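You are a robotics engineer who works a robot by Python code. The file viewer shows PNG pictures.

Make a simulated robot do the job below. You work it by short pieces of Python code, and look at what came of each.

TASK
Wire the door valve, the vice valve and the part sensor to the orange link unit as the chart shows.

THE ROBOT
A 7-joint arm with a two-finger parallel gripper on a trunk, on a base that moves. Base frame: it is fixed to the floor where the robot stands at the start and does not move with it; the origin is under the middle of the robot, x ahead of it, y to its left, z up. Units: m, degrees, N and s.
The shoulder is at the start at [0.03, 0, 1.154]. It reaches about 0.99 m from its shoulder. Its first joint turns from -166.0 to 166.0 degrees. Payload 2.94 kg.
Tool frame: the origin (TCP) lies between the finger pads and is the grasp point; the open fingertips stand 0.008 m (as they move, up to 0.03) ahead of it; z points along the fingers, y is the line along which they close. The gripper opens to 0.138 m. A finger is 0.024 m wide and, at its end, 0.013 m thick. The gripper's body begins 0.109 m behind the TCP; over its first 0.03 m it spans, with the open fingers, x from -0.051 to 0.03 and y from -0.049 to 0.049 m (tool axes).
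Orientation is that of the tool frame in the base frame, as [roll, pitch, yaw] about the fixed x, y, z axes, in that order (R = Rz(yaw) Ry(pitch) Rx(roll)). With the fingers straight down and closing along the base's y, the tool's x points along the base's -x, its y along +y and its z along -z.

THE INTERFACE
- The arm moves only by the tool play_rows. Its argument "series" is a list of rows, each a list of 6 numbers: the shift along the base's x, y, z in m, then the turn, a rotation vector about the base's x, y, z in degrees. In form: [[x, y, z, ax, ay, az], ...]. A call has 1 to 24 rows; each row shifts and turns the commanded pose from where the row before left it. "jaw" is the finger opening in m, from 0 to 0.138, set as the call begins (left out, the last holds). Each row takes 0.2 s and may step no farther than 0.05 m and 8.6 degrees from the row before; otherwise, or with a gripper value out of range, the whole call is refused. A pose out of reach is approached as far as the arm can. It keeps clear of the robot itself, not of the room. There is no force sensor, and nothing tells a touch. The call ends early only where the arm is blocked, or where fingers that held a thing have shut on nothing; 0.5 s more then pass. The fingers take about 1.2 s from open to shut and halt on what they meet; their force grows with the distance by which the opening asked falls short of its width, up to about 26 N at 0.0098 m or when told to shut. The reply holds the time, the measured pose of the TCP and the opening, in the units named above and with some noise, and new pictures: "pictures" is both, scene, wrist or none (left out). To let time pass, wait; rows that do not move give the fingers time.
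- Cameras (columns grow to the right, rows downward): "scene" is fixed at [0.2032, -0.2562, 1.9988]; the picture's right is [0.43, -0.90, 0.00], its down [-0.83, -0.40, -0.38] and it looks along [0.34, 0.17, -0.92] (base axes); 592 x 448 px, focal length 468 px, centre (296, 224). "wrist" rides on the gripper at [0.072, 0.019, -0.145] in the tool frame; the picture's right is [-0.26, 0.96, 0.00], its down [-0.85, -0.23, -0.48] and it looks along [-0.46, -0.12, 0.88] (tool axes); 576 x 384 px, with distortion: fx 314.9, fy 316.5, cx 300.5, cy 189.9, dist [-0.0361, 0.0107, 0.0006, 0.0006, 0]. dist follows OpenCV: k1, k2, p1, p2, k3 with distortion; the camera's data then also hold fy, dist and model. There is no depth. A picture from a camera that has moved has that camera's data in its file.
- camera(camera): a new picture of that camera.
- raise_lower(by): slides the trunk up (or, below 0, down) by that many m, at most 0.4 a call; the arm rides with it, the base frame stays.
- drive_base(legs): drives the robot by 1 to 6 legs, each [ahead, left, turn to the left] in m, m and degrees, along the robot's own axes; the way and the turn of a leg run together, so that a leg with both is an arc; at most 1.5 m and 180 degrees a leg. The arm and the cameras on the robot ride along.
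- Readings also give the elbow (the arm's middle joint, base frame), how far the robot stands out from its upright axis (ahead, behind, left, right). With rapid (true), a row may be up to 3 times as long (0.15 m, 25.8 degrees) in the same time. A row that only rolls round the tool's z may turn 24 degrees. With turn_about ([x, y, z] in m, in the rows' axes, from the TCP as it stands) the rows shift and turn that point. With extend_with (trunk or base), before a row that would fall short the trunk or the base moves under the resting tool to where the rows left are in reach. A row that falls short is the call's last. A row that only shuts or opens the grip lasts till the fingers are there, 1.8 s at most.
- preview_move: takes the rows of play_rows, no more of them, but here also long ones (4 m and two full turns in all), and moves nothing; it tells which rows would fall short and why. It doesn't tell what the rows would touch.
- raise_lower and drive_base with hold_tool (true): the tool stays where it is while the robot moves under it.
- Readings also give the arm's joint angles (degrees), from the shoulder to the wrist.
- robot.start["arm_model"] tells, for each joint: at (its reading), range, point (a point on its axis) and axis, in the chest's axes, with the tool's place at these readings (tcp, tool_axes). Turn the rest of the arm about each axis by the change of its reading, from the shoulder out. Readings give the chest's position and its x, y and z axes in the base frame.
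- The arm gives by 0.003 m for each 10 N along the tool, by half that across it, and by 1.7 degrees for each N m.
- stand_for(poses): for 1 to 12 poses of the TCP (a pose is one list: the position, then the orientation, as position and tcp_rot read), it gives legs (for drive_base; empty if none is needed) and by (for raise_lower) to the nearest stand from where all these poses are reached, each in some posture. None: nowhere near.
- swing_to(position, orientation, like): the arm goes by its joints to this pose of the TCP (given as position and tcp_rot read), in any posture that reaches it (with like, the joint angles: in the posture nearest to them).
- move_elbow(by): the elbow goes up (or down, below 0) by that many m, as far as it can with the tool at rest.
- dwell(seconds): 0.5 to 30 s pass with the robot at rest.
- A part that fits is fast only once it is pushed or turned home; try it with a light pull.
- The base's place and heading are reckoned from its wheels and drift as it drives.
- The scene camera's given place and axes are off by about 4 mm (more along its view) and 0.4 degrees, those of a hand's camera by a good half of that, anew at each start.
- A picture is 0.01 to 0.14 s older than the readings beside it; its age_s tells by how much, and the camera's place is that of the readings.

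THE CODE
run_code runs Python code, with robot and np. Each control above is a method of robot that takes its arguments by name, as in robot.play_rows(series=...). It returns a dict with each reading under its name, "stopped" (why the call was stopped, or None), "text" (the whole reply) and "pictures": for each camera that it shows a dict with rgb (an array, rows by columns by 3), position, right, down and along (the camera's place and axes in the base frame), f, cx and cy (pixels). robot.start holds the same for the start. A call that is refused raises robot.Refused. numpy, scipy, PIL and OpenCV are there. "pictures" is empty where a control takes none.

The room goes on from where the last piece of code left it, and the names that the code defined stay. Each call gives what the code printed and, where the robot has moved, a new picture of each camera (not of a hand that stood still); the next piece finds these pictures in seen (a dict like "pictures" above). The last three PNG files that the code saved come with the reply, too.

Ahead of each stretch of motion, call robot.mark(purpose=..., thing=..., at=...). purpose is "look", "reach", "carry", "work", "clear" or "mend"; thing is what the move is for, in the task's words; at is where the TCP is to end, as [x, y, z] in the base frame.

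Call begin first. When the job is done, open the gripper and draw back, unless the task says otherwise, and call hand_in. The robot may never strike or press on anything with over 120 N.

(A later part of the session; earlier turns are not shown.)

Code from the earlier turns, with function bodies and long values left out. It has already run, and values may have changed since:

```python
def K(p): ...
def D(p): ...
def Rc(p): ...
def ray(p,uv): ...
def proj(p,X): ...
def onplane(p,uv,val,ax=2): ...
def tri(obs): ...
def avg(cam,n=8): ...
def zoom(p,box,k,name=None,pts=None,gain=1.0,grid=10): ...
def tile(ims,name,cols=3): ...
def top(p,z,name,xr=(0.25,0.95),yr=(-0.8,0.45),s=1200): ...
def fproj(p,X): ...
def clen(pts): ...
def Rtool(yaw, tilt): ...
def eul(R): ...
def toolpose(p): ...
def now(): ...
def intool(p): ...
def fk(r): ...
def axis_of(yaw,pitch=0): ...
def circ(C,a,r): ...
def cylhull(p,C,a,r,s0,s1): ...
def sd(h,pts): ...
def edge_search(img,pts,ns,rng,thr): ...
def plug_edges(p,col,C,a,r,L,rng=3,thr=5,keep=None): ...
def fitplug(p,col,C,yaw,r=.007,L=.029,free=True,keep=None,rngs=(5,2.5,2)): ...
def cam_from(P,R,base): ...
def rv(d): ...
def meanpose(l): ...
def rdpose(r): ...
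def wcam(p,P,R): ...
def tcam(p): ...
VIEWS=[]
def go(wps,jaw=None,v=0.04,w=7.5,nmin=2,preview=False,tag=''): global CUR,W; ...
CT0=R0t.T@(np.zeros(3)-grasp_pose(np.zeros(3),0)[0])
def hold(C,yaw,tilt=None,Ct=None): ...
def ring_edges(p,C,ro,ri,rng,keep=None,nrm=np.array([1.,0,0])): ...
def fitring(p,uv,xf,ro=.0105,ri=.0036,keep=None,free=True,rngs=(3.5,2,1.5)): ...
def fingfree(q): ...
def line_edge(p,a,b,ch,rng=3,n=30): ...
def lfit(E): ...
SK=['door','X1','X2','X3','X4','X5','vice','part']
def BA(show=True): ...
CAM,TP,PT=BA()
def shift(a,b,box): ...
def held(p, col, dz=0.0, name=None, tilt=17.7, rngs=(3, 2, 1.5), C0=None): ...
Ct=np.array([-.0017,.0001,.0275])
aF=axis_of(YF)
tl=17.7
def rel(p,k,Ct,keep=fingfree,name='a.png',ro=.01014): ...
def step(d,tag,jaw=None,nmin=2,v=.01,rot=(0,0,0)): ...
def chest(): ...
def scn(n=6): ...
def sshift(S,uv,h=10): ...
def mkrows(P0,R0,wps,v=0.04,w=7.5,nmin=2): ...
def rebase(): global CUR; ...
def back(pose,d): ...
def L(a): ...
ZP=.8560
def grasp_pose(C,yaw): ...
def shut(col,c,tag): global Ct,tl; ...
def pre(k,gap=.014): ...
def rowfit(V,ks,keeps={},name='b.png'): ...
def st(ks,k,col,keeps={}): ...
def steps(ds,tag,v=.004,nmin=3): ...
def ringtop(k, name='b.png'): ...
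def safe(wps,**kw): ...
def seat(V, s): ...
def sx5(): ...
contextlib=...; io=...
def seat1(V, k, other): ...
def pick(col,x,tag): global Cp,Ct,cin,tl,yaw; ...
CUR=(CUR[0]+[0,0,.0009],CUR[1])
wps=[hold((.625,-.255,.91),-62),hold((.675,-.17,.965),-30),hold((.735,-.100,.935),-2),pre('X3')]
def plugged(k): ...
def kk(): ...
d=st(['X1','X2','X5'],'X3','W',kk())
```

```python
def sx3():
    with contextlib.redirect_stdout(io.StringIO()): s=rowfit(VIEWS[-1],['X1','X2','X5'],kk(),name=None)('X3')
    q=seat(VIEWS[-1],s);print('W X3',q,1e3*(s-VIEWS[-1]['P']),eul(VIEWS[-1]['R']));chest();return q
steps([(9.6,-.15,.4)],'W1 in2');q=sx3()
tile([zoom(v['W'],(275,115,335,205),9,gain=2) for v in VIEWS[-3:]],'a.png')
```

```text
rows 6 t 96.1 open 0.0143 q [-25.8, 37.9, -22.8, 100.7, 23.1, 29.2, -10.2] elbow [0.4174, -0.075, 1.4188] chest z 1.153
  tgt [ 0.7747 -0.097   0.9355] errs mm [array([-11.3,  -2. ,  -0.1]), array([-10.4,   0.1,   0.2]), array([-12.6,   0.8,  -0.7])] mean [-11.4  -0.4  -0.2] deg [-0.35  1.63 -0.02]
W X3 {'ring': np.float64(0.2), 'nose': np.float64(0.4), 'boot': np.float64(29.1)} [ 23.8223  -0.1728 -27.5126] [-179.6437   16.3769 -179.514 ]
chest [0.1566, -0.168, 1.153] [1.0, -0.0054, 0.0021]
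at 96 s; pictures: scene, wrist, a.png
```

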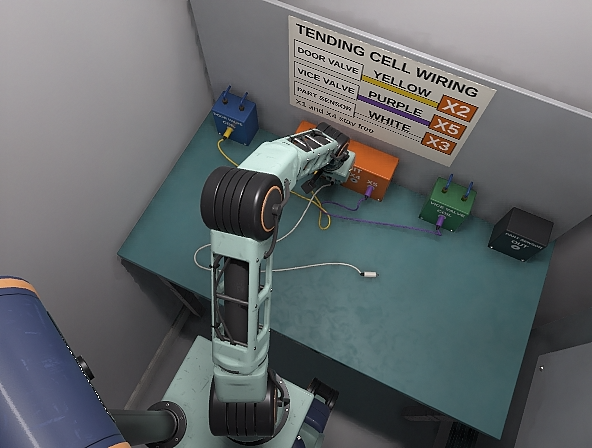

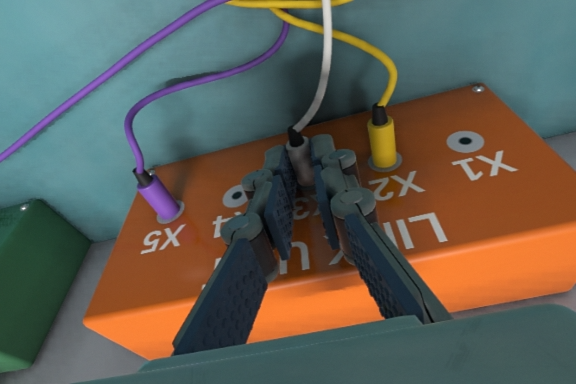

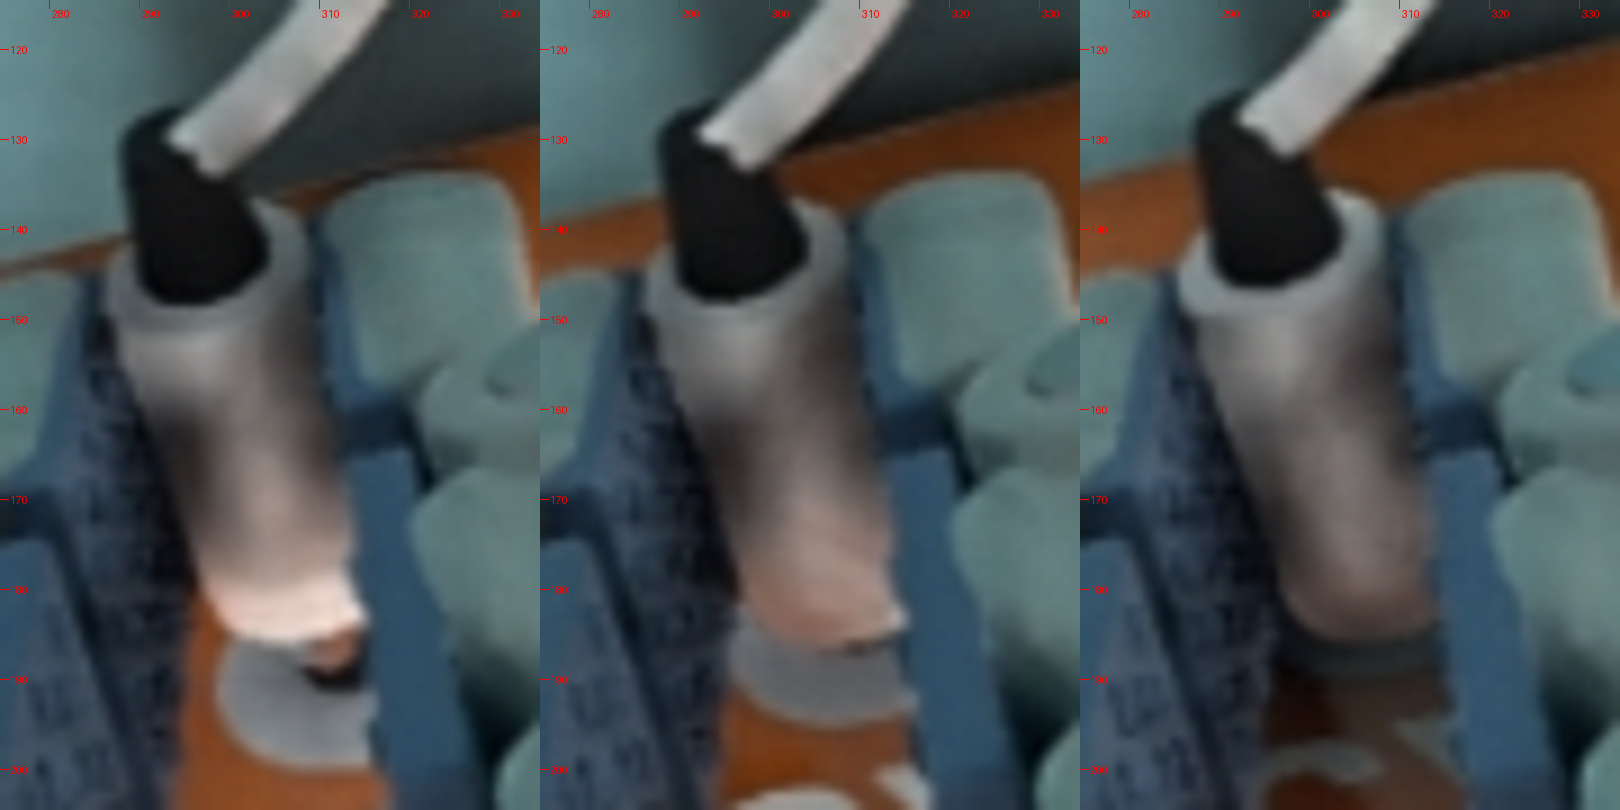

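```python
robot.mark(purpose="work",thing="light pull on the white plug in X3",at=L(VIEWS[-1]['P']))
steps([(-12.3,-.08,-.4)],'W1 pull',v=.007,nmin=4);q=sx3()
if q['boot']-q['ring']<29.7 and eul(VIEWS[-1]['R'])[1]>17.85:
    robot.mark(purpose="clear",thing="white plug in X3",at=L(back((VIEWS[-1]['P'],VIEWS[-1]['R']),.05)[0]))
    step((1.5,0,0),'W1 open',jaw=.028,nmin=2);q=sx3()
tile([zoom(v['W'],(275,115,335,205),9,gain=2) for v in VIEWS[-3:]],'a.png')
S=scn();print(sshift(S,(370,274)));top(S,.851,'c.png')
```

```text
rows 4 t 97.1 open 0.0143 q [-26.0, 36.7, -22.5, 102.9, 23.4, 26.3, -10.6] elbow [0.4128, -0.0773, 1.4229] chest z 1.1535
  tgt [ 0.7624 -0.0971  0.9351] errs mm [array([ 0.8, -1.3, -0.9]), array([1.4, 0.2, 0.6]), array([ 2.2, -0.4,  0.7])] mean [ 1.5 -0.5  0.2] deg [-0.35 -0.   -0.04]
W X3 {'ring': np.float64(0.0), 'nose': np.float64(0.4), 'boot': np.float64(29.2)} [ 24.2422  -0.1664 -27.3831] [-179.6342   18.0079 -179.5238]
chest [0.1615, -0.1691, 1.1535] [1.0, -0.0055, -0.0005]
rows 2 t 98.4 open 0.0282 q [-26.0, 36.8, -22.4, 102.9, 23.4, 26.2, -10.5] elbow [0.4128, -0.0773, 1.4229] chest z 1.1529
  tgt [ 0.7639 -0.0971  0.9351] errs mm [array([-1.3,  0.2, -0.4]), array([-1.3,  0.9,  0.9]), array([-1. ,  0.6, -0.5])] mean [-1.2  0.6 -0. ] deg [-0.28 -0.01 -0.03]
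W X3 {'ring': np.float64(0.0), 'nose': np.float64(0.4), 'boot': np.float64(29.0)} [ 24.7512  -1.122  -27.7669] [-179.7057   18.0222 -179.5377]
chest [0.1598, -0.1688, 1.1529] [1.0, -0.0054, 0.0001]
(array([ 0.0727, -0.0018]), 0.998)
at 98 s; pictures: scene, wrist, a.png, c.png
```

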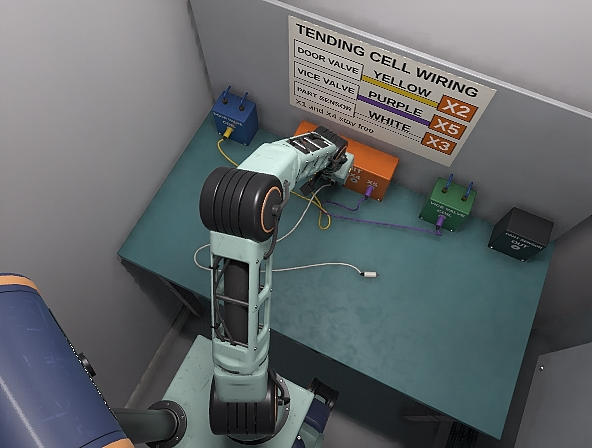

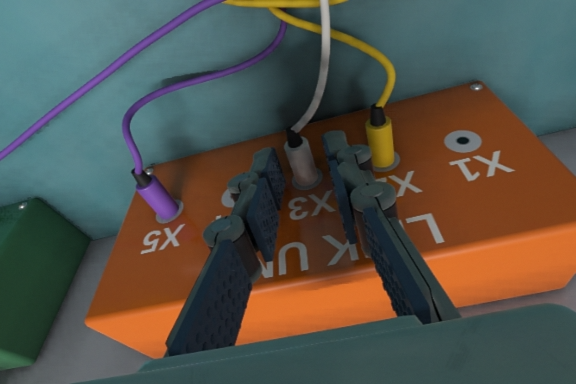

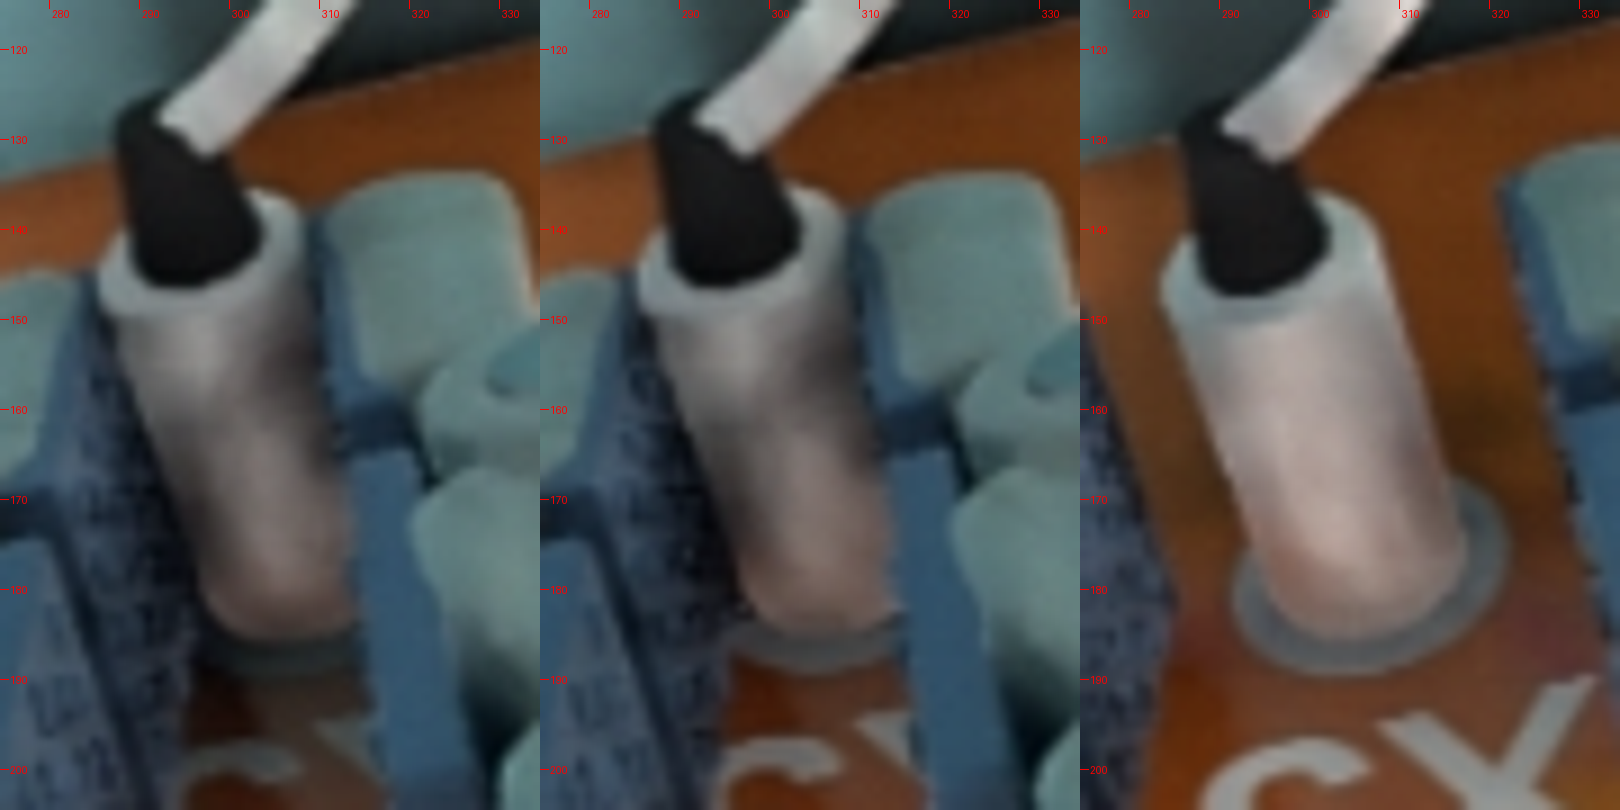

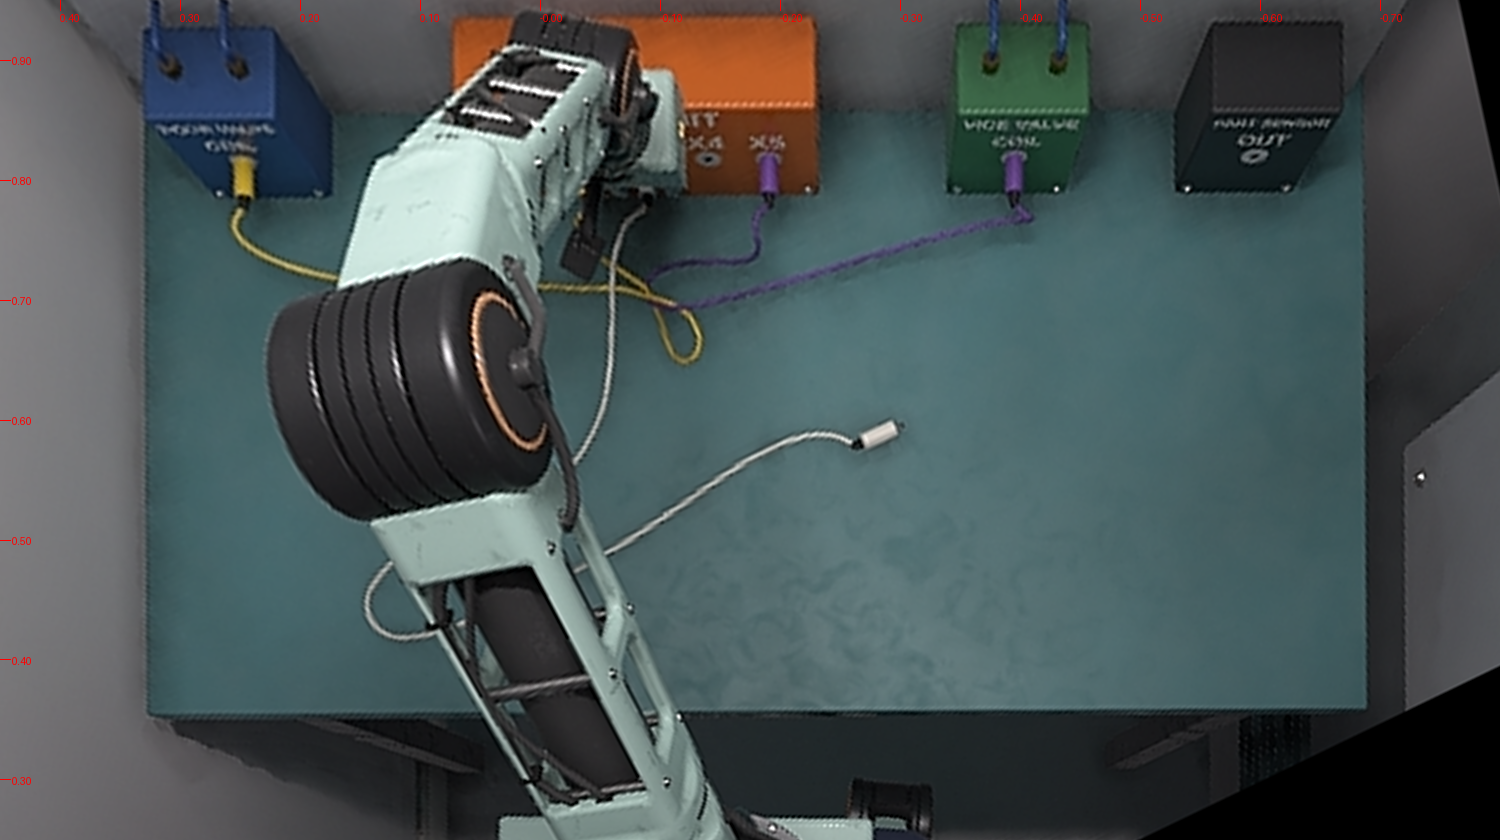

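```python
rebase();Cp=np.array([.5858,-.2820,ZP]);yaw=-66.5;G=grasp_pose(Cp,yaw)
wps=[back(CUR,.045),hold((.66,-.18,.955),-34),back(G,.045)]
robot.mark(purpose="reach",thing="white cable's second plug",at=L(G[0]))
safe(wps,tag='W2 above')
x,E,e=fitplug(W,'W',Cp,yaw);print(x,e)
if e<.15 and np.linalg.norm(x[:2]/1e3-Cp[:2])<.004:
    dz=CUR[0][2]-VIEWS[-1]['P'][2];rebase();CUR=(CUR[0]+[0,0,.0005+.5*dz],CUR[1]);pick('W',x,'W2')
```

```text
14 every row is in reach
rows 14 t 101.7 open 0.0282 q [-44.0, 32.3, -53.4, 130.9, 26.1, 22.2, 39.5] elbow [0.3591, -0.046, 1.4471] chest z 1.1529
  tgt [ 0.5762 -0.2598  0.9252] errs mm [array([ 1.8, -1.5, -0.4]), array([ 1.8, -1.2, -1.5]), array([ 1.9, -2. , -1.4])] mean [ 1.8 -1.5 -1.1] deg [0.2  0.27 0.12]
[ 585.8495 -281.3589  -67.1811    6.9051   27.3118] 0.08602431556340662
rows 6 t 103.5 open 0.0282 q [-35.1, 36.5, -43.8, 130.8, 31.1, 15.1, 36.4] elbow [0.3975, -0.0554, 1.4284] chest z 1.1529
  tgt [ 0.5819 -0.2719  0.8824] errs mm [array([-2.7,  1.7,  0.6]), array([-1.4,  1.8,  1.8]), array([-0.9,  1.5,  0.5])] mean [-1.6  1.7  1. ] deg [-0.2  -0.29 -0.02]
[ 585.6069 -281.5668  -67.2957    6.8945   27.2598] 0.06309250124060384 off [-1.6994  0.4737  1.6422]
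NOT CLOSED
at 104 s; pictures: scene, wrist, b.png
```

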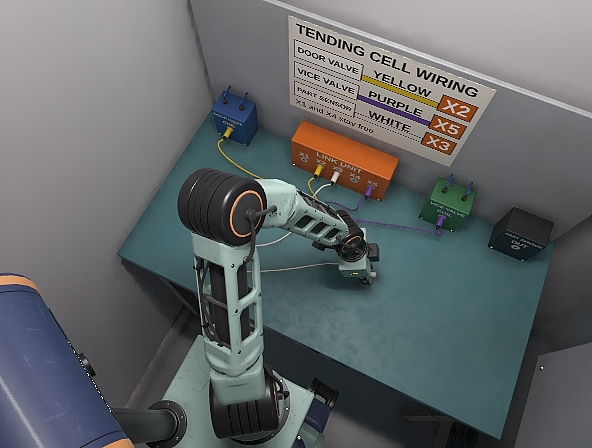

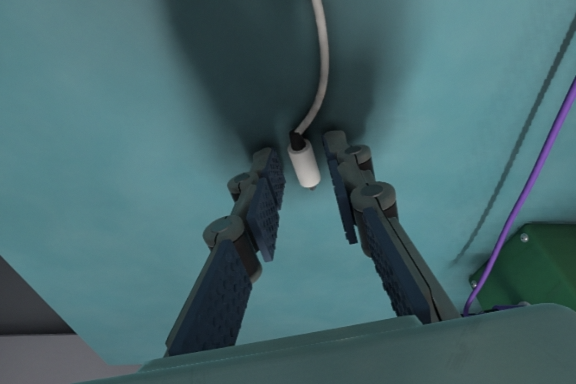

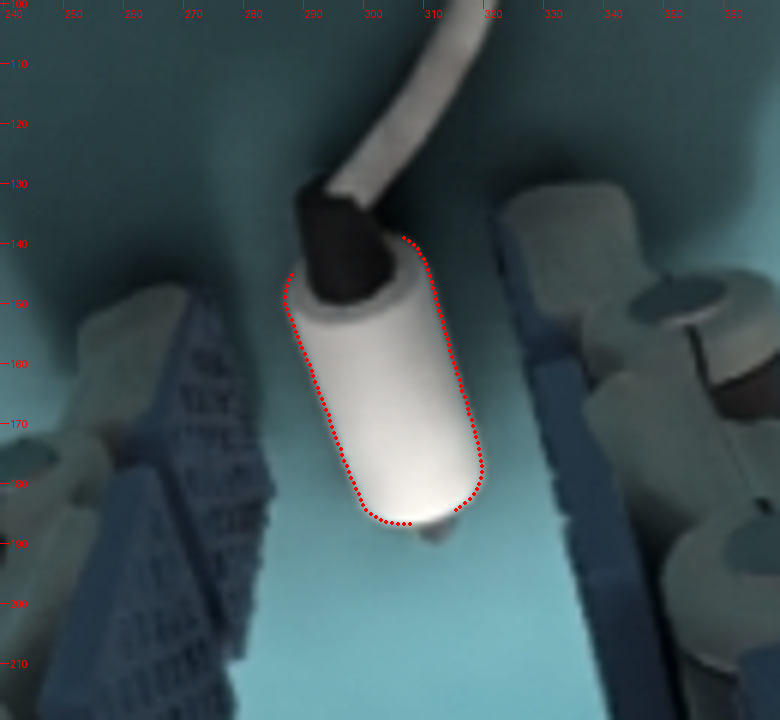

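```python
step((1.2,-1.5,-1.3),'W2 at2',nmin=2)
x,E,e=fitplug(W,'W',Cp,yaw);V=VIEWS[-1];c=V['R'].T@(np.array([x[0]/1e3,x[1]/1e3,ZP])-V['P']);print(x,e,'off',1e3*(c-CT0))
if np.abs(c-CT0).max()<.0018 and (c-CT0)[2]<.0008: shut('W',c,'W2')
```

```text
rows 2 t 104.2 open 0.0282 q [-34.3, 36.9, -43.3, 130.4, 31.3, 15.1, 36.2] elbow [0.3993, -0.0567, 1.4262] chest z 1.1529
  tgt [ 0.5831 -0.2734  0.8811] errs mm [array([-1.2,  0.4,  0.9]), array([-1.5,  1.2,  1. ]), array([-0.9,  1.1, -0.4])] mean [-1.2  0.9  0.5] deg [-0.17 -0.22 -0.21]
[ 585.8805 -281.7493  -67.3387    6.901    27.2438] 0.07488970360978442 off [ 0.0461  0.0779 -0.8083]
rows 1 t 105.0 open 0.014 q [-34.3, 36.9, -43.3, 130.4, 31.3, 15.1, 36.2] elbow [0.3995, -0.0559, 1.4252] chest z 1.1529
  tgt [ 0.5831 -0.2734  0.8811] errs mm [array([-1. ,  0.4,  0.9]), array([-1.4,  1.2,  1. ]), array([-0.9,  1. , -0.4])] mean [-1.1  0.9  0.5] deg [-0.17 -0.22 -0.2 ]
held [ 9.819   0.4301  0.2049  7.0496 27.1   ] z -25.634702180446727 59 0.072
Ct [-0.0013  0.0004  0.0274] tilt 18.242203758510072
at 105 s; pictures: scene, wrist, a.png
```

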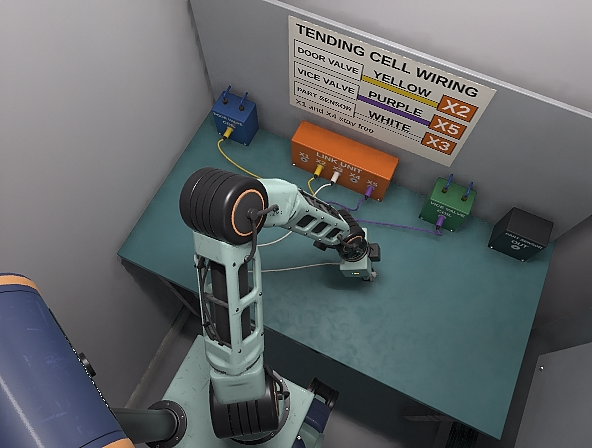

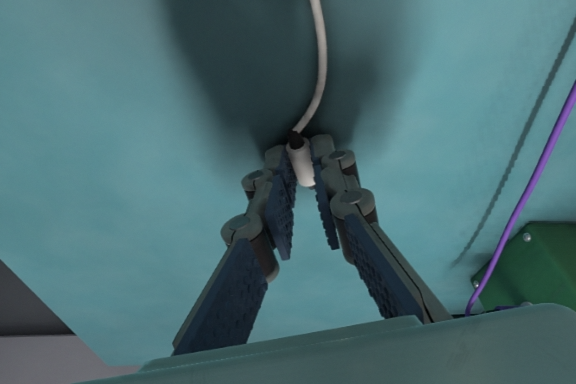

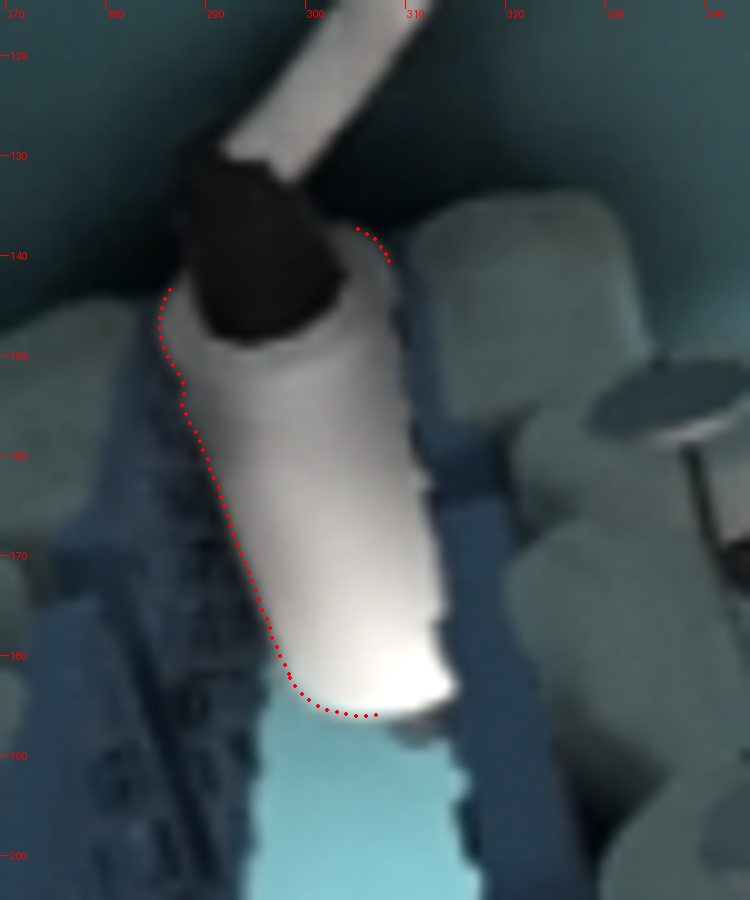

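```python
PT['part']=np.array([.7902,-.5776,.9083]);Ct[1]=.0003;rebase()
wps=[hold((.592,-.295,.905),-61),hold((.665,-.47,.935),-26),hold((.725,-.567,.916),-3),pre('part')]
robot.mark(purpose="carry",thing="white cable's plug to the part sensor",at=L(wps[-1][0]))
safe(wps,tag='W2 pre')
def st1(k,col):
    V=VIEWS[-1];keep=lambda q:fingfree(q)&(q[:,1]>np.interp(q[:,0],[298,305,307],[185,188,191]))
    C,rr,E,e=fitring(W,fproj(W,PT[k])[0],PT[k][0],keep=keep,ro=.0101,ri=.00324,free=False,rngs=(4,2.5,1.5))
    o,dr=ray(W,fproj(W,C)[0]);s=o+dr*((PT[k]-o)@dr);ax=V['R']@Rtool(0,tl).T@[1,0,0];c,yw=held(W,col,C0=Ct,tilt=tl)
    d=1e3*(V['P']+V['R']@c+ax*.0216-s);print('ring',C,len(E),round(e,2),'socket',s,'tip-socket',d,eul(V['R']));chest()
    zoom(W,(230,115,390,250),8,'a.png',gain=1.8,pts=E);return d
d=st1('part','W')
```

```text
14 every row is in reach
rows 14 t 108.3 open 0.014 q [36.8, 52.8, -7.4, 68.9, 25.0, 47.2, -56.8] elbow [0.4309, -0.3563, 1.3491] chest z 1.1533
  tgt [ 0.7448 -0.5782  0.9339] errs mm [array([-1.6, -0.3, -0.8]), array([-1.5, -0.4,  0.1]), array([-0.5,  0.2, -0.7])] mean [-1.2 -0.2 -0.5] deg [ 0.16 -0.16  0.19]
held [ 9.7928  0.4229  0.2683  7.0499 27.1   ] z -25.634702180446727 55 0.149
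ring [ 0.7902 -0.578   0.9079] 43 0.07 socket [ 0.79   -0.578   0.9081] tip-socket [-14.893    0.4324  -0.1662] [ 179.8357   18.4057 -179.463 ]
chest [0.1599, -0.1687, 1.1533] [1.0, -0.0054, 0.0]
at 108 s; pictures: scene, wrist, a.png
```

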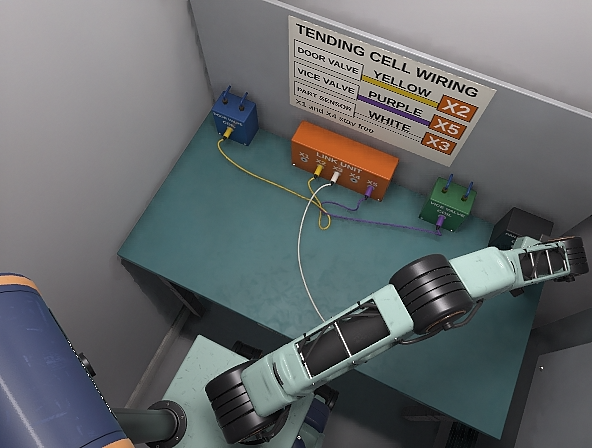

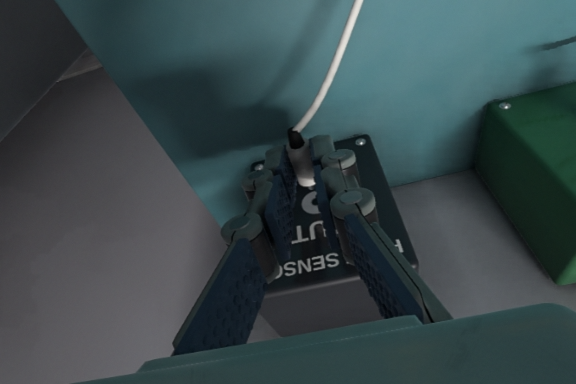

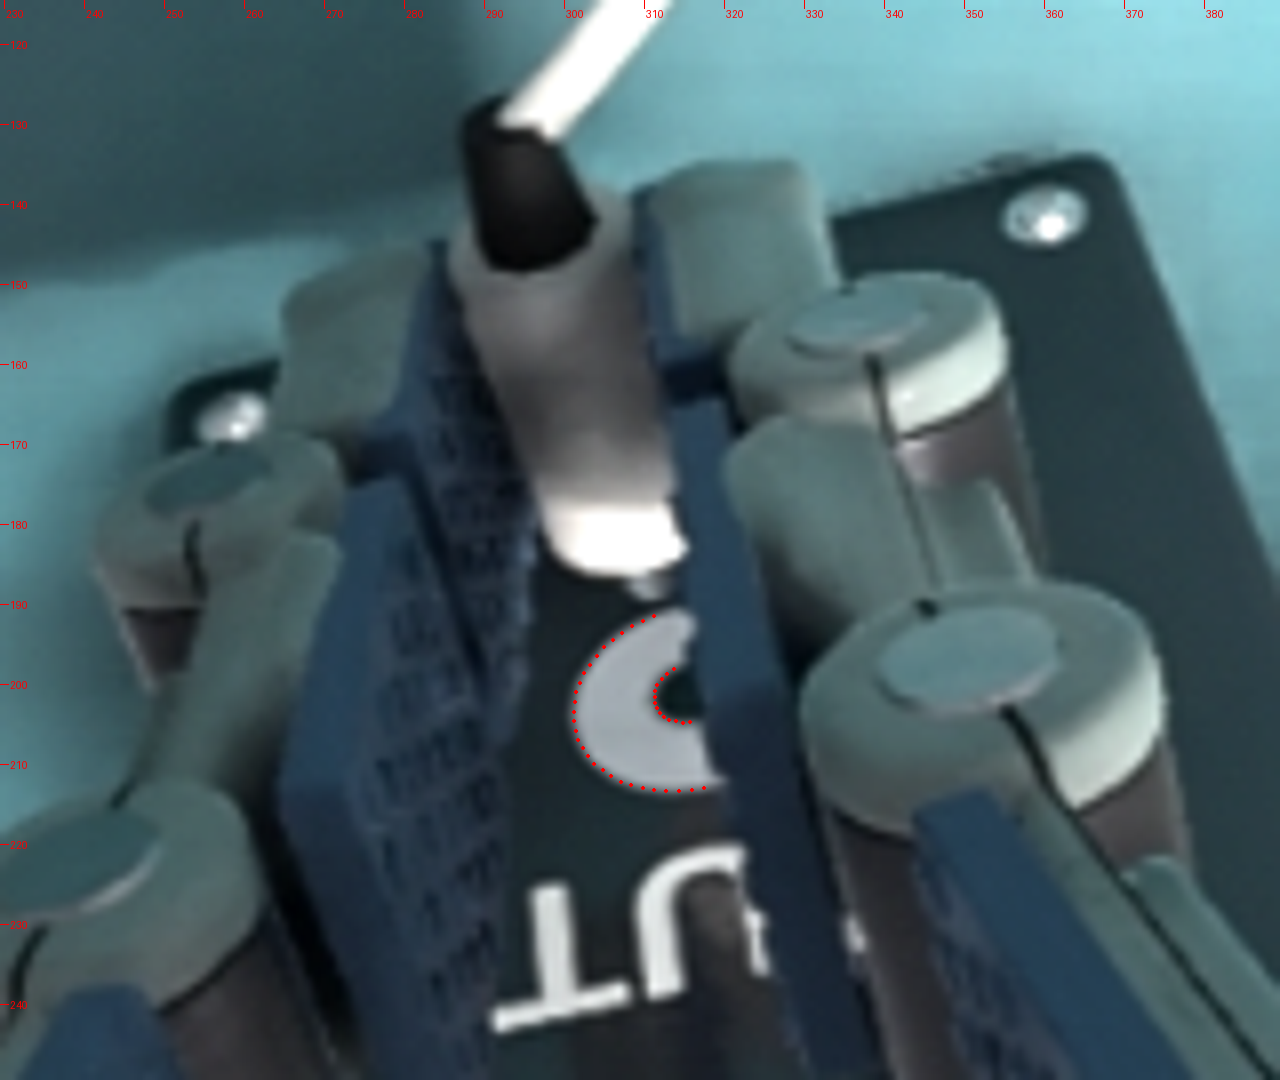

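```python
step((12.4,-.15,.1),'W2 near',nmin=4);d=st1('part','W')
Vr=[v for v in VIEWS if v['tag']=='P2 near2'][0];pr=Vr['W'];ims=[]
for p in (pr,W):
    for X in ([.7885,-.4290,.8585],[.789,-.5365,.8585],[.7895,-.6185,.8585]):
        u=np.round(fproj(p,np.array(X))[0]).astype(int);ims.append(zoom(p,(u[0]-10,u[1]-10,u[0]+10,u[1]+10),20,gain=1.8,grid=5))
tile(ims,'b.png')
```

```text
rows 4 t 109.4 open 0.014 q [36.1, 54.4, -7.6, 65.8, 24.7, 48.6, -55.3] elbow [0.4385, -0.3588, 1.3369] chest z 1.1533
  tgt [ 0.7572 -0.5784  0.934 ] errs mm [array([ 0. , -0.1,  0.2]), array([0. , 1. , 0.3]), array([-0.8,  1.3, -1.2])] mean [-0.2  0.7 -0.2] deg [ 0.29 -0.11  0.21]
held [10.001   0.3522  0.0233  7.0499 27.1001] z -25.634702180446727 57 0.106
ring [ 0.7902 -0.5772  0.9085] 24 0.1 socket [ 0.7903 -0.5772  0.9084] tip-socket [-1.7194  0.3589 -0.1416] [ 179.6943   18.3537 -179.4899]
chest [0.1599, -0.1689, 1.1533] [1.0, -0.0054, -0.0001]
at 109 s; pictures: scene, wrist, a.png, b.png
```

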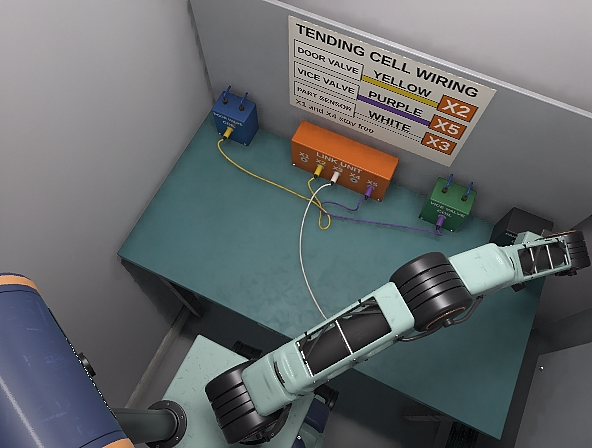

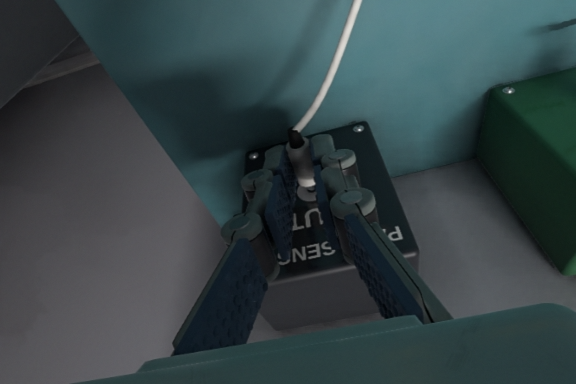

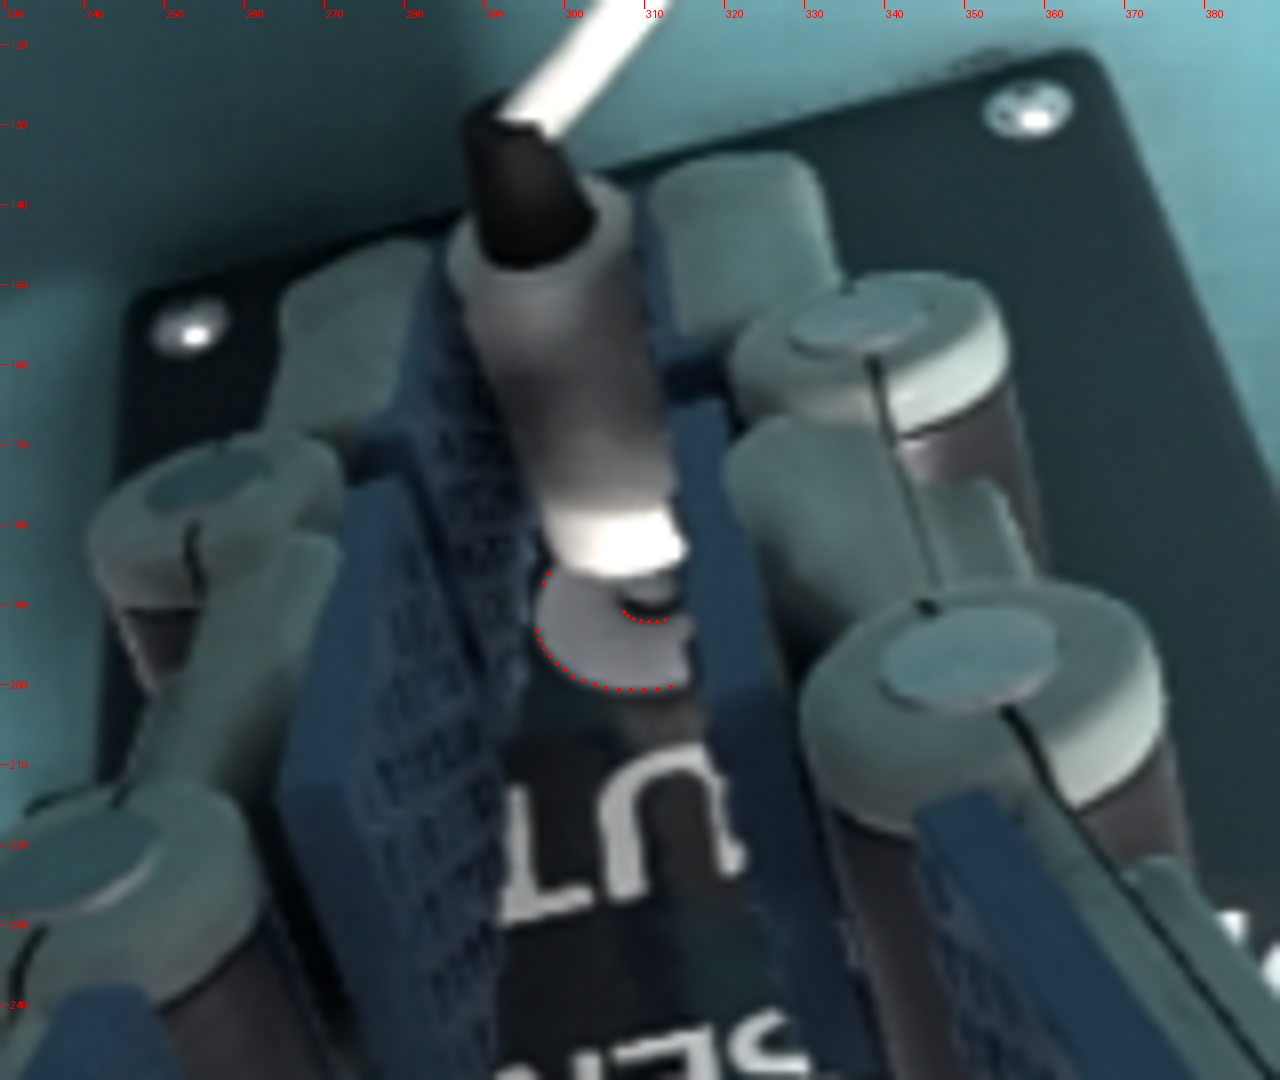

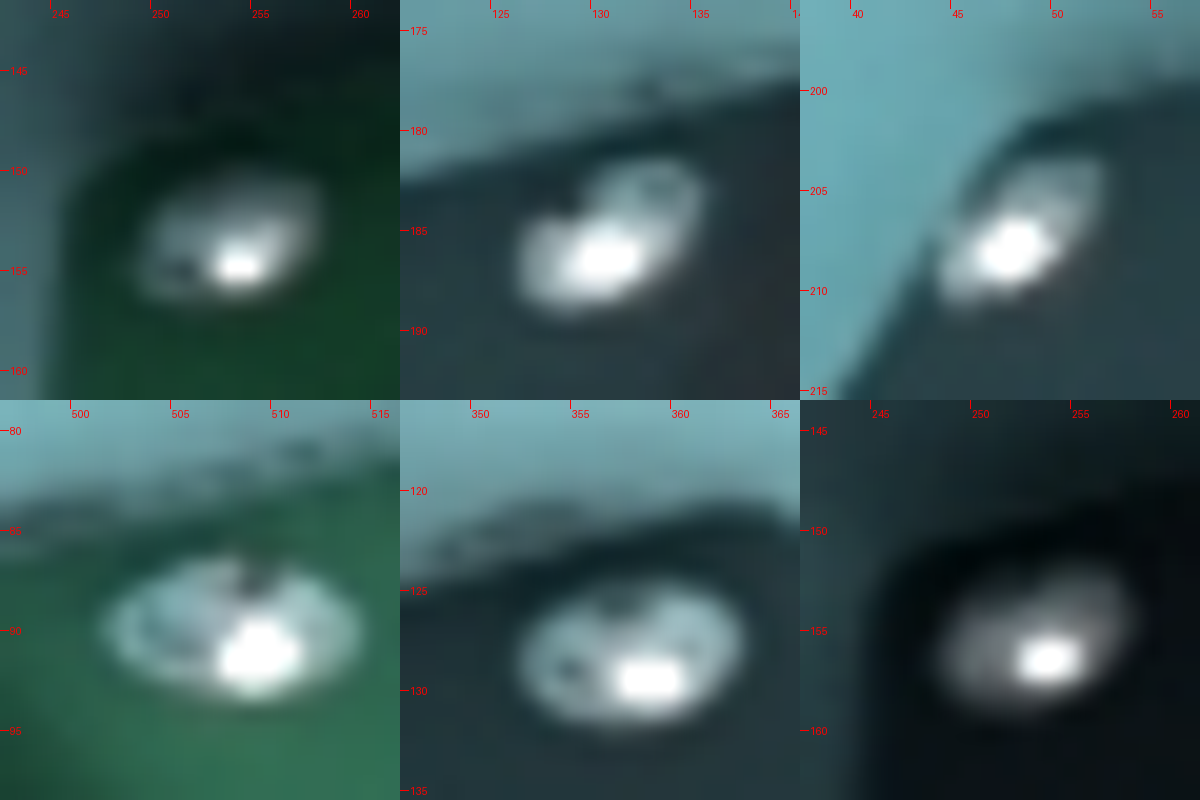

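```python
A=np.array([onplane(pr,u,x_,0) for u,x_ in (((254,153.2),.7895),((130.9,185.3),.7901),((48.5,207),.7906))])
B=np.array([onplane(W,u,x_,0) for u,x_ in (((508.1,89.9),.7894),((358,128.1),.7900),((253.3,155.3),.7905))])
print(A,B);sc_=(A[0,1]-A[2,1])/(B[0,1]-B[2,1]);print('scale',sc_,'socket z shift mm',-(sc_-1)*143)
if abs(sc_-1)<.004:
    robot.mark(purpose="work",thing="press the white plug into the part sensor",at=L(VIEWS[-1]['P']+[.0097,0,0]))
    steps([(1.2,-.15,0.1),(10.3,-.1,.45)],'W2 in1');ringtop('part')
    tile([zoom(v['W'],(275,115,335,205),9,gain=2) for v in VIEWS[-2:]],'a.png',2)
```

```text
[[ 0.7895 -0.4288  0.8584]
 [ 0.7901 -0.537   0.8588]
 [ 0.7906 -0.6191  0.859 ]] [[ 0.7894 -0.428   0.8591]
 [ 0.79   -0.5363  0.8594]
 [ 0.7905 -0.618   0.8596]]
scale 1.0020199819384301 socket z shift mm -0.2888574171955065
rows 6 t 110.7 open 0.014 q [35.7, 55.8, -8.0, 63.0, 24.2, 50.4, -54.2] elbow [0.4416, -0.3574, 1.3281] chest z 1.1546
  tgt [ 0.7675 -0.5785  0.9345] errs mm [array([-6.1,  0.2, -0.2]), array([-5. ,  0.2, -0.5]), array([-6.7,  0.2,  0. ])] mean [-5.9  0.2 -0.2] deg [0.44 0.38 0.35]
nose gap mm (no slip) 5.4 contrast 38.9 pitch 17.87
chest [0.1582, -0.1688, 1.1546] [1.0, -0.0055, 0.0011]
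at 111 s; pictures: scene, wrist, b.png, a.png
```

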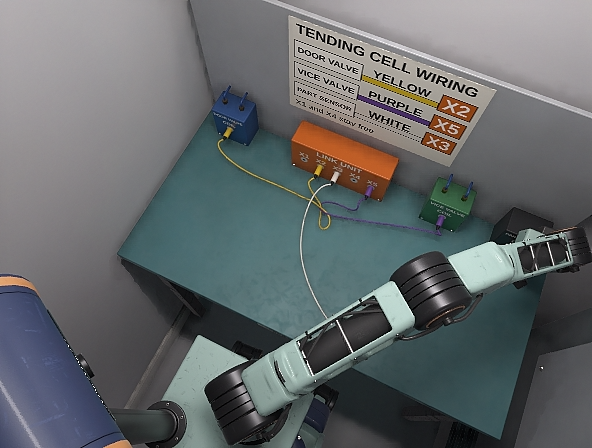

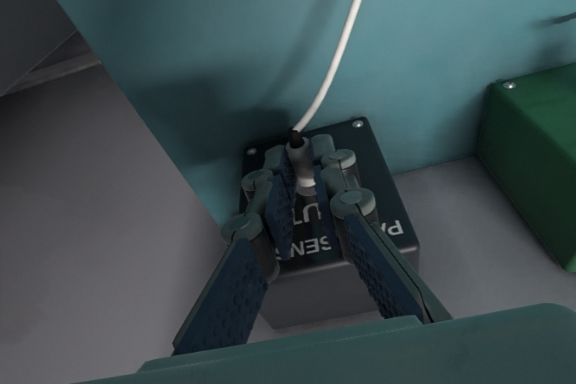

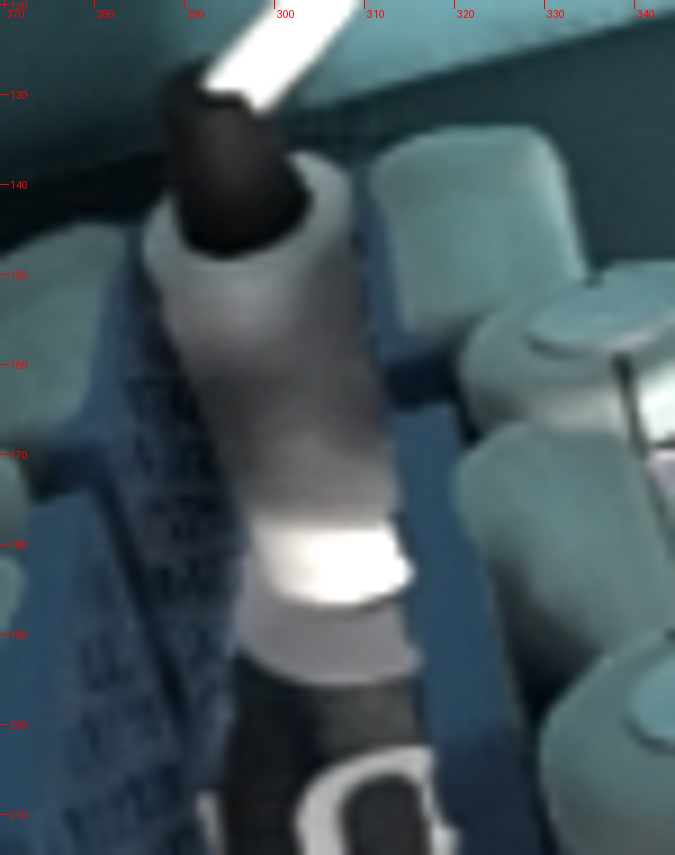

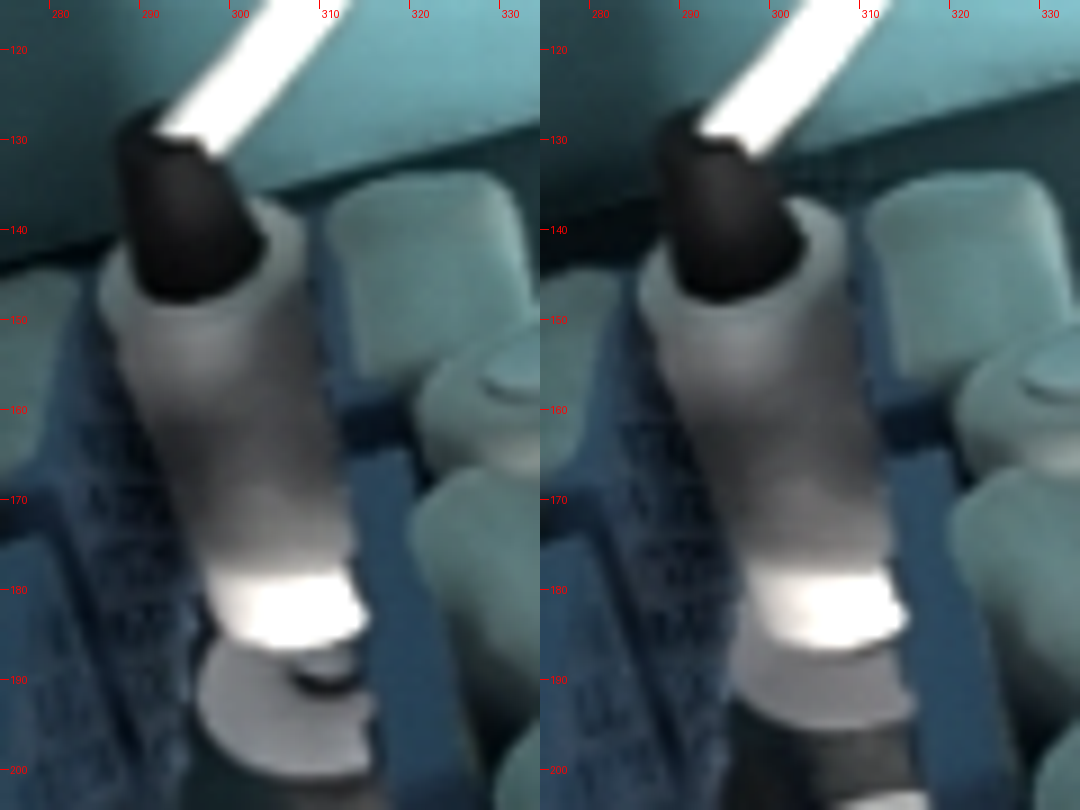

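```python
def spart():
    V=VIEWS[-1];q=seat(V,PT['part']);s=PT['part']-aF*q['ring']/1e3;q=seat(V,s);print('W part',q,eul(V['R']));chest();return q
steps([(9.6,.05,.3)],'W2 in2');q=spart()
tile([zoom(v['W'],(275,115,335,205),9,gain=2) for v in VIEWS[-3:]],'a.png')
```

```text
rows 6 t 112.1 open 0.014 q [35.1, 57.2, -8.5, 60.1, 23.6, 52.4, -52.7] elbow [0.4488, -0.3584, 1.3208] chest z 1.154
  tgt [ 0.7771 -0.5784  0.9348] errs mm [array([-10.8,   0.6,  -0.8]), array([-10.9,   0.1,   0. ]), array([-9.4,  1.5, -0.4])] mean [-10.4   0.8  -0.4] deg [0.59 1.16 0.36]
W part {'ring': np.float64(0.0), 'nose': np.float64(0.1), 'boot': np.float64(28.5)} [ 179.3686   17.0828 -179.4342]
chest [0.1588, -0.1679, 1.154] [1.0, -0.0055, 0.0019]
at 112 s; pictures: scene, wrist, a.png
```

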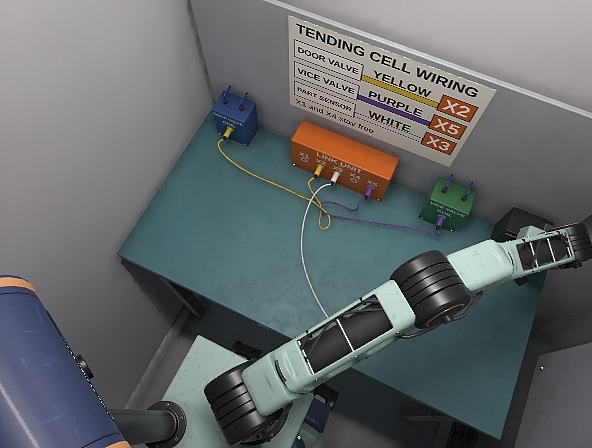

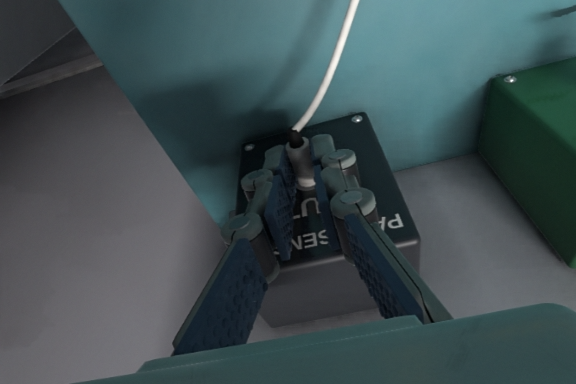

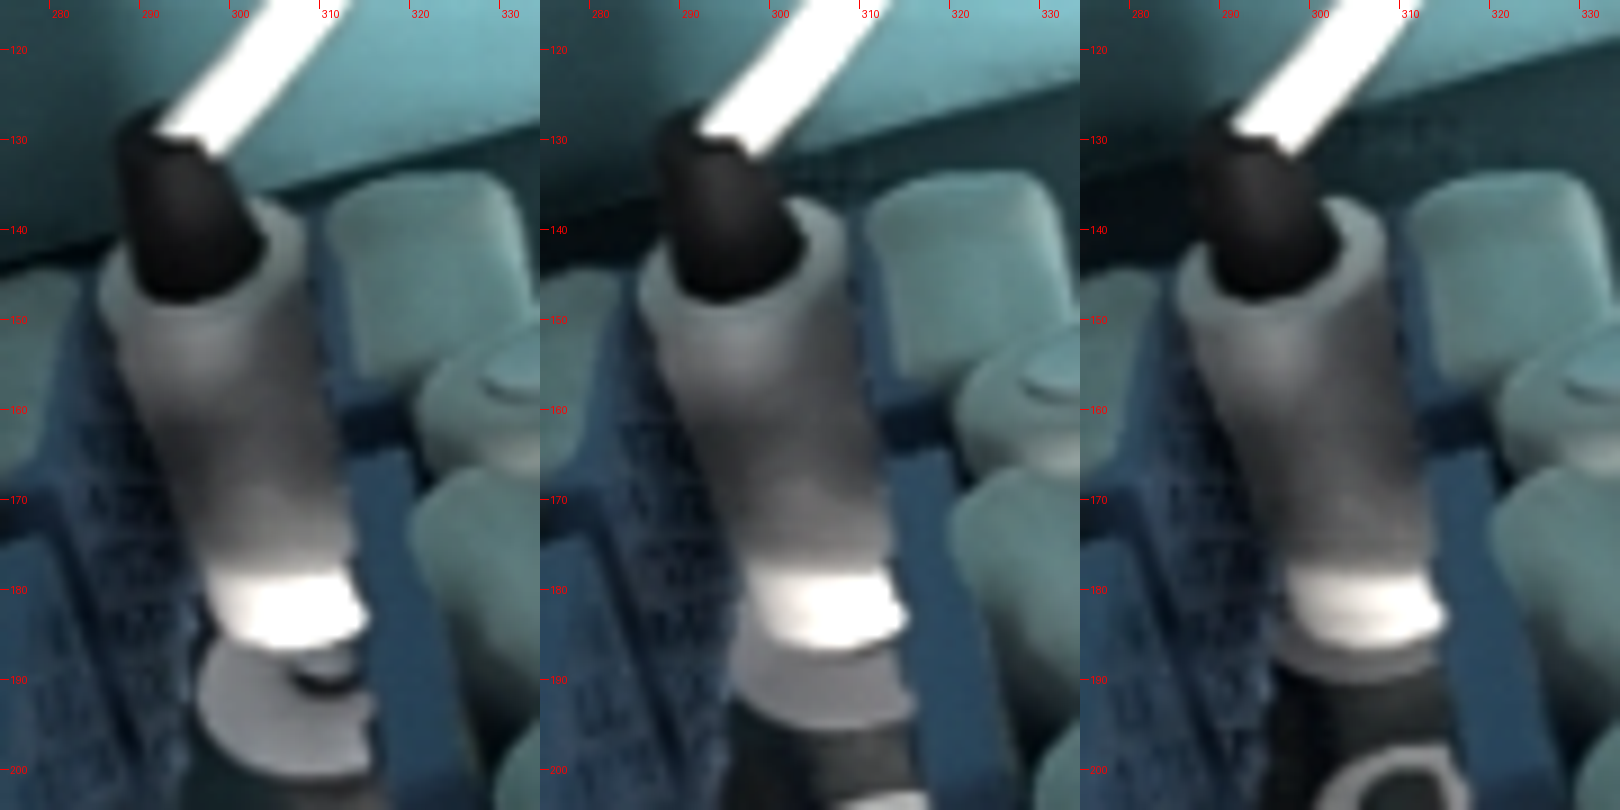

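```python
robot.mark(purpose="work",thing="light pull on the white plug in the part sensor",at=L(VIEWS[-1]['P']))
steps([(-12.6,-.08,-.5)],'W2 pull',v=.007,nmin=4);q=spart()
if q['boot']-q['ring']<29.6 and VIEWS[-1]['r']['chest axes'][0][2]<-.0001:
    robot.mark(purpose="clear",thing="white plug in the part sensor",at=L(back((VIEWS[-1]['P'],VIEWS[-1]['R']),.05)[0]))
    step((1.5,0,0),'W2 open',jaw=.028,nmin=2);q=spart()
tile([zoom(v['W'],(275,115,335,205),9,gain=2) for v in VIEWS[-3:]],'a.png')
```

```text
rows 4 t 113.1 open 0.014 q [35.6, 55.6, -7.8, 63.4, 24.3, 49.4, -54.2] elbow [0.443, -0.3598, 1.3299] chest z 1.1546
  tgt [ 0.7645 -0.5785  0.9343] errs mm [array([1.4, 0.3, 0.3]), array([1.4, 0.5, 0.1]), array([ 1.4,  1.4, -0.2])] mean [1.4 0.7 0.1] deg [ 0.03 -0.11  0.2 ]
W part {'ring': np.float64(0.0), 'nose': np.float64(0.2), 'boot': np.float64(28.8)} [ 179.9652   18.3566 -179.4079]
chest [0.1602, -0.1681, 1.1546] [1.0, -0.005, -0.0005]
rows 2 t 113.8 open 0.0277 q [35.7, 55.4, -7.7, 63.6, 24.3, 49.4, -54.3] elbow [0.4414, -0.3567, 1.3308] chest z 1.154
  tgt [ 0.766  -0.5785  0.9343] errs mm [array([-1.6, -1.2,  1.3]), array([-1.1, -0. ,  0.7]), array([-1.5,  0.6,  0.7])] mean [-1.4 -0.2  0.9] deg [ 0.03 -0.16  0.17]
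W part {'ring': np.float64(0.0), 'nose': np.float64(0.2), 'boot': np.float64(28.8)} [ 179.9658   18.3988 -179.4371]
chest [0.1595, -0.1688, 1.154] [1.0, -0.0054, 0.0]
at 114 s; pictures: scene, wrist, a.png
```

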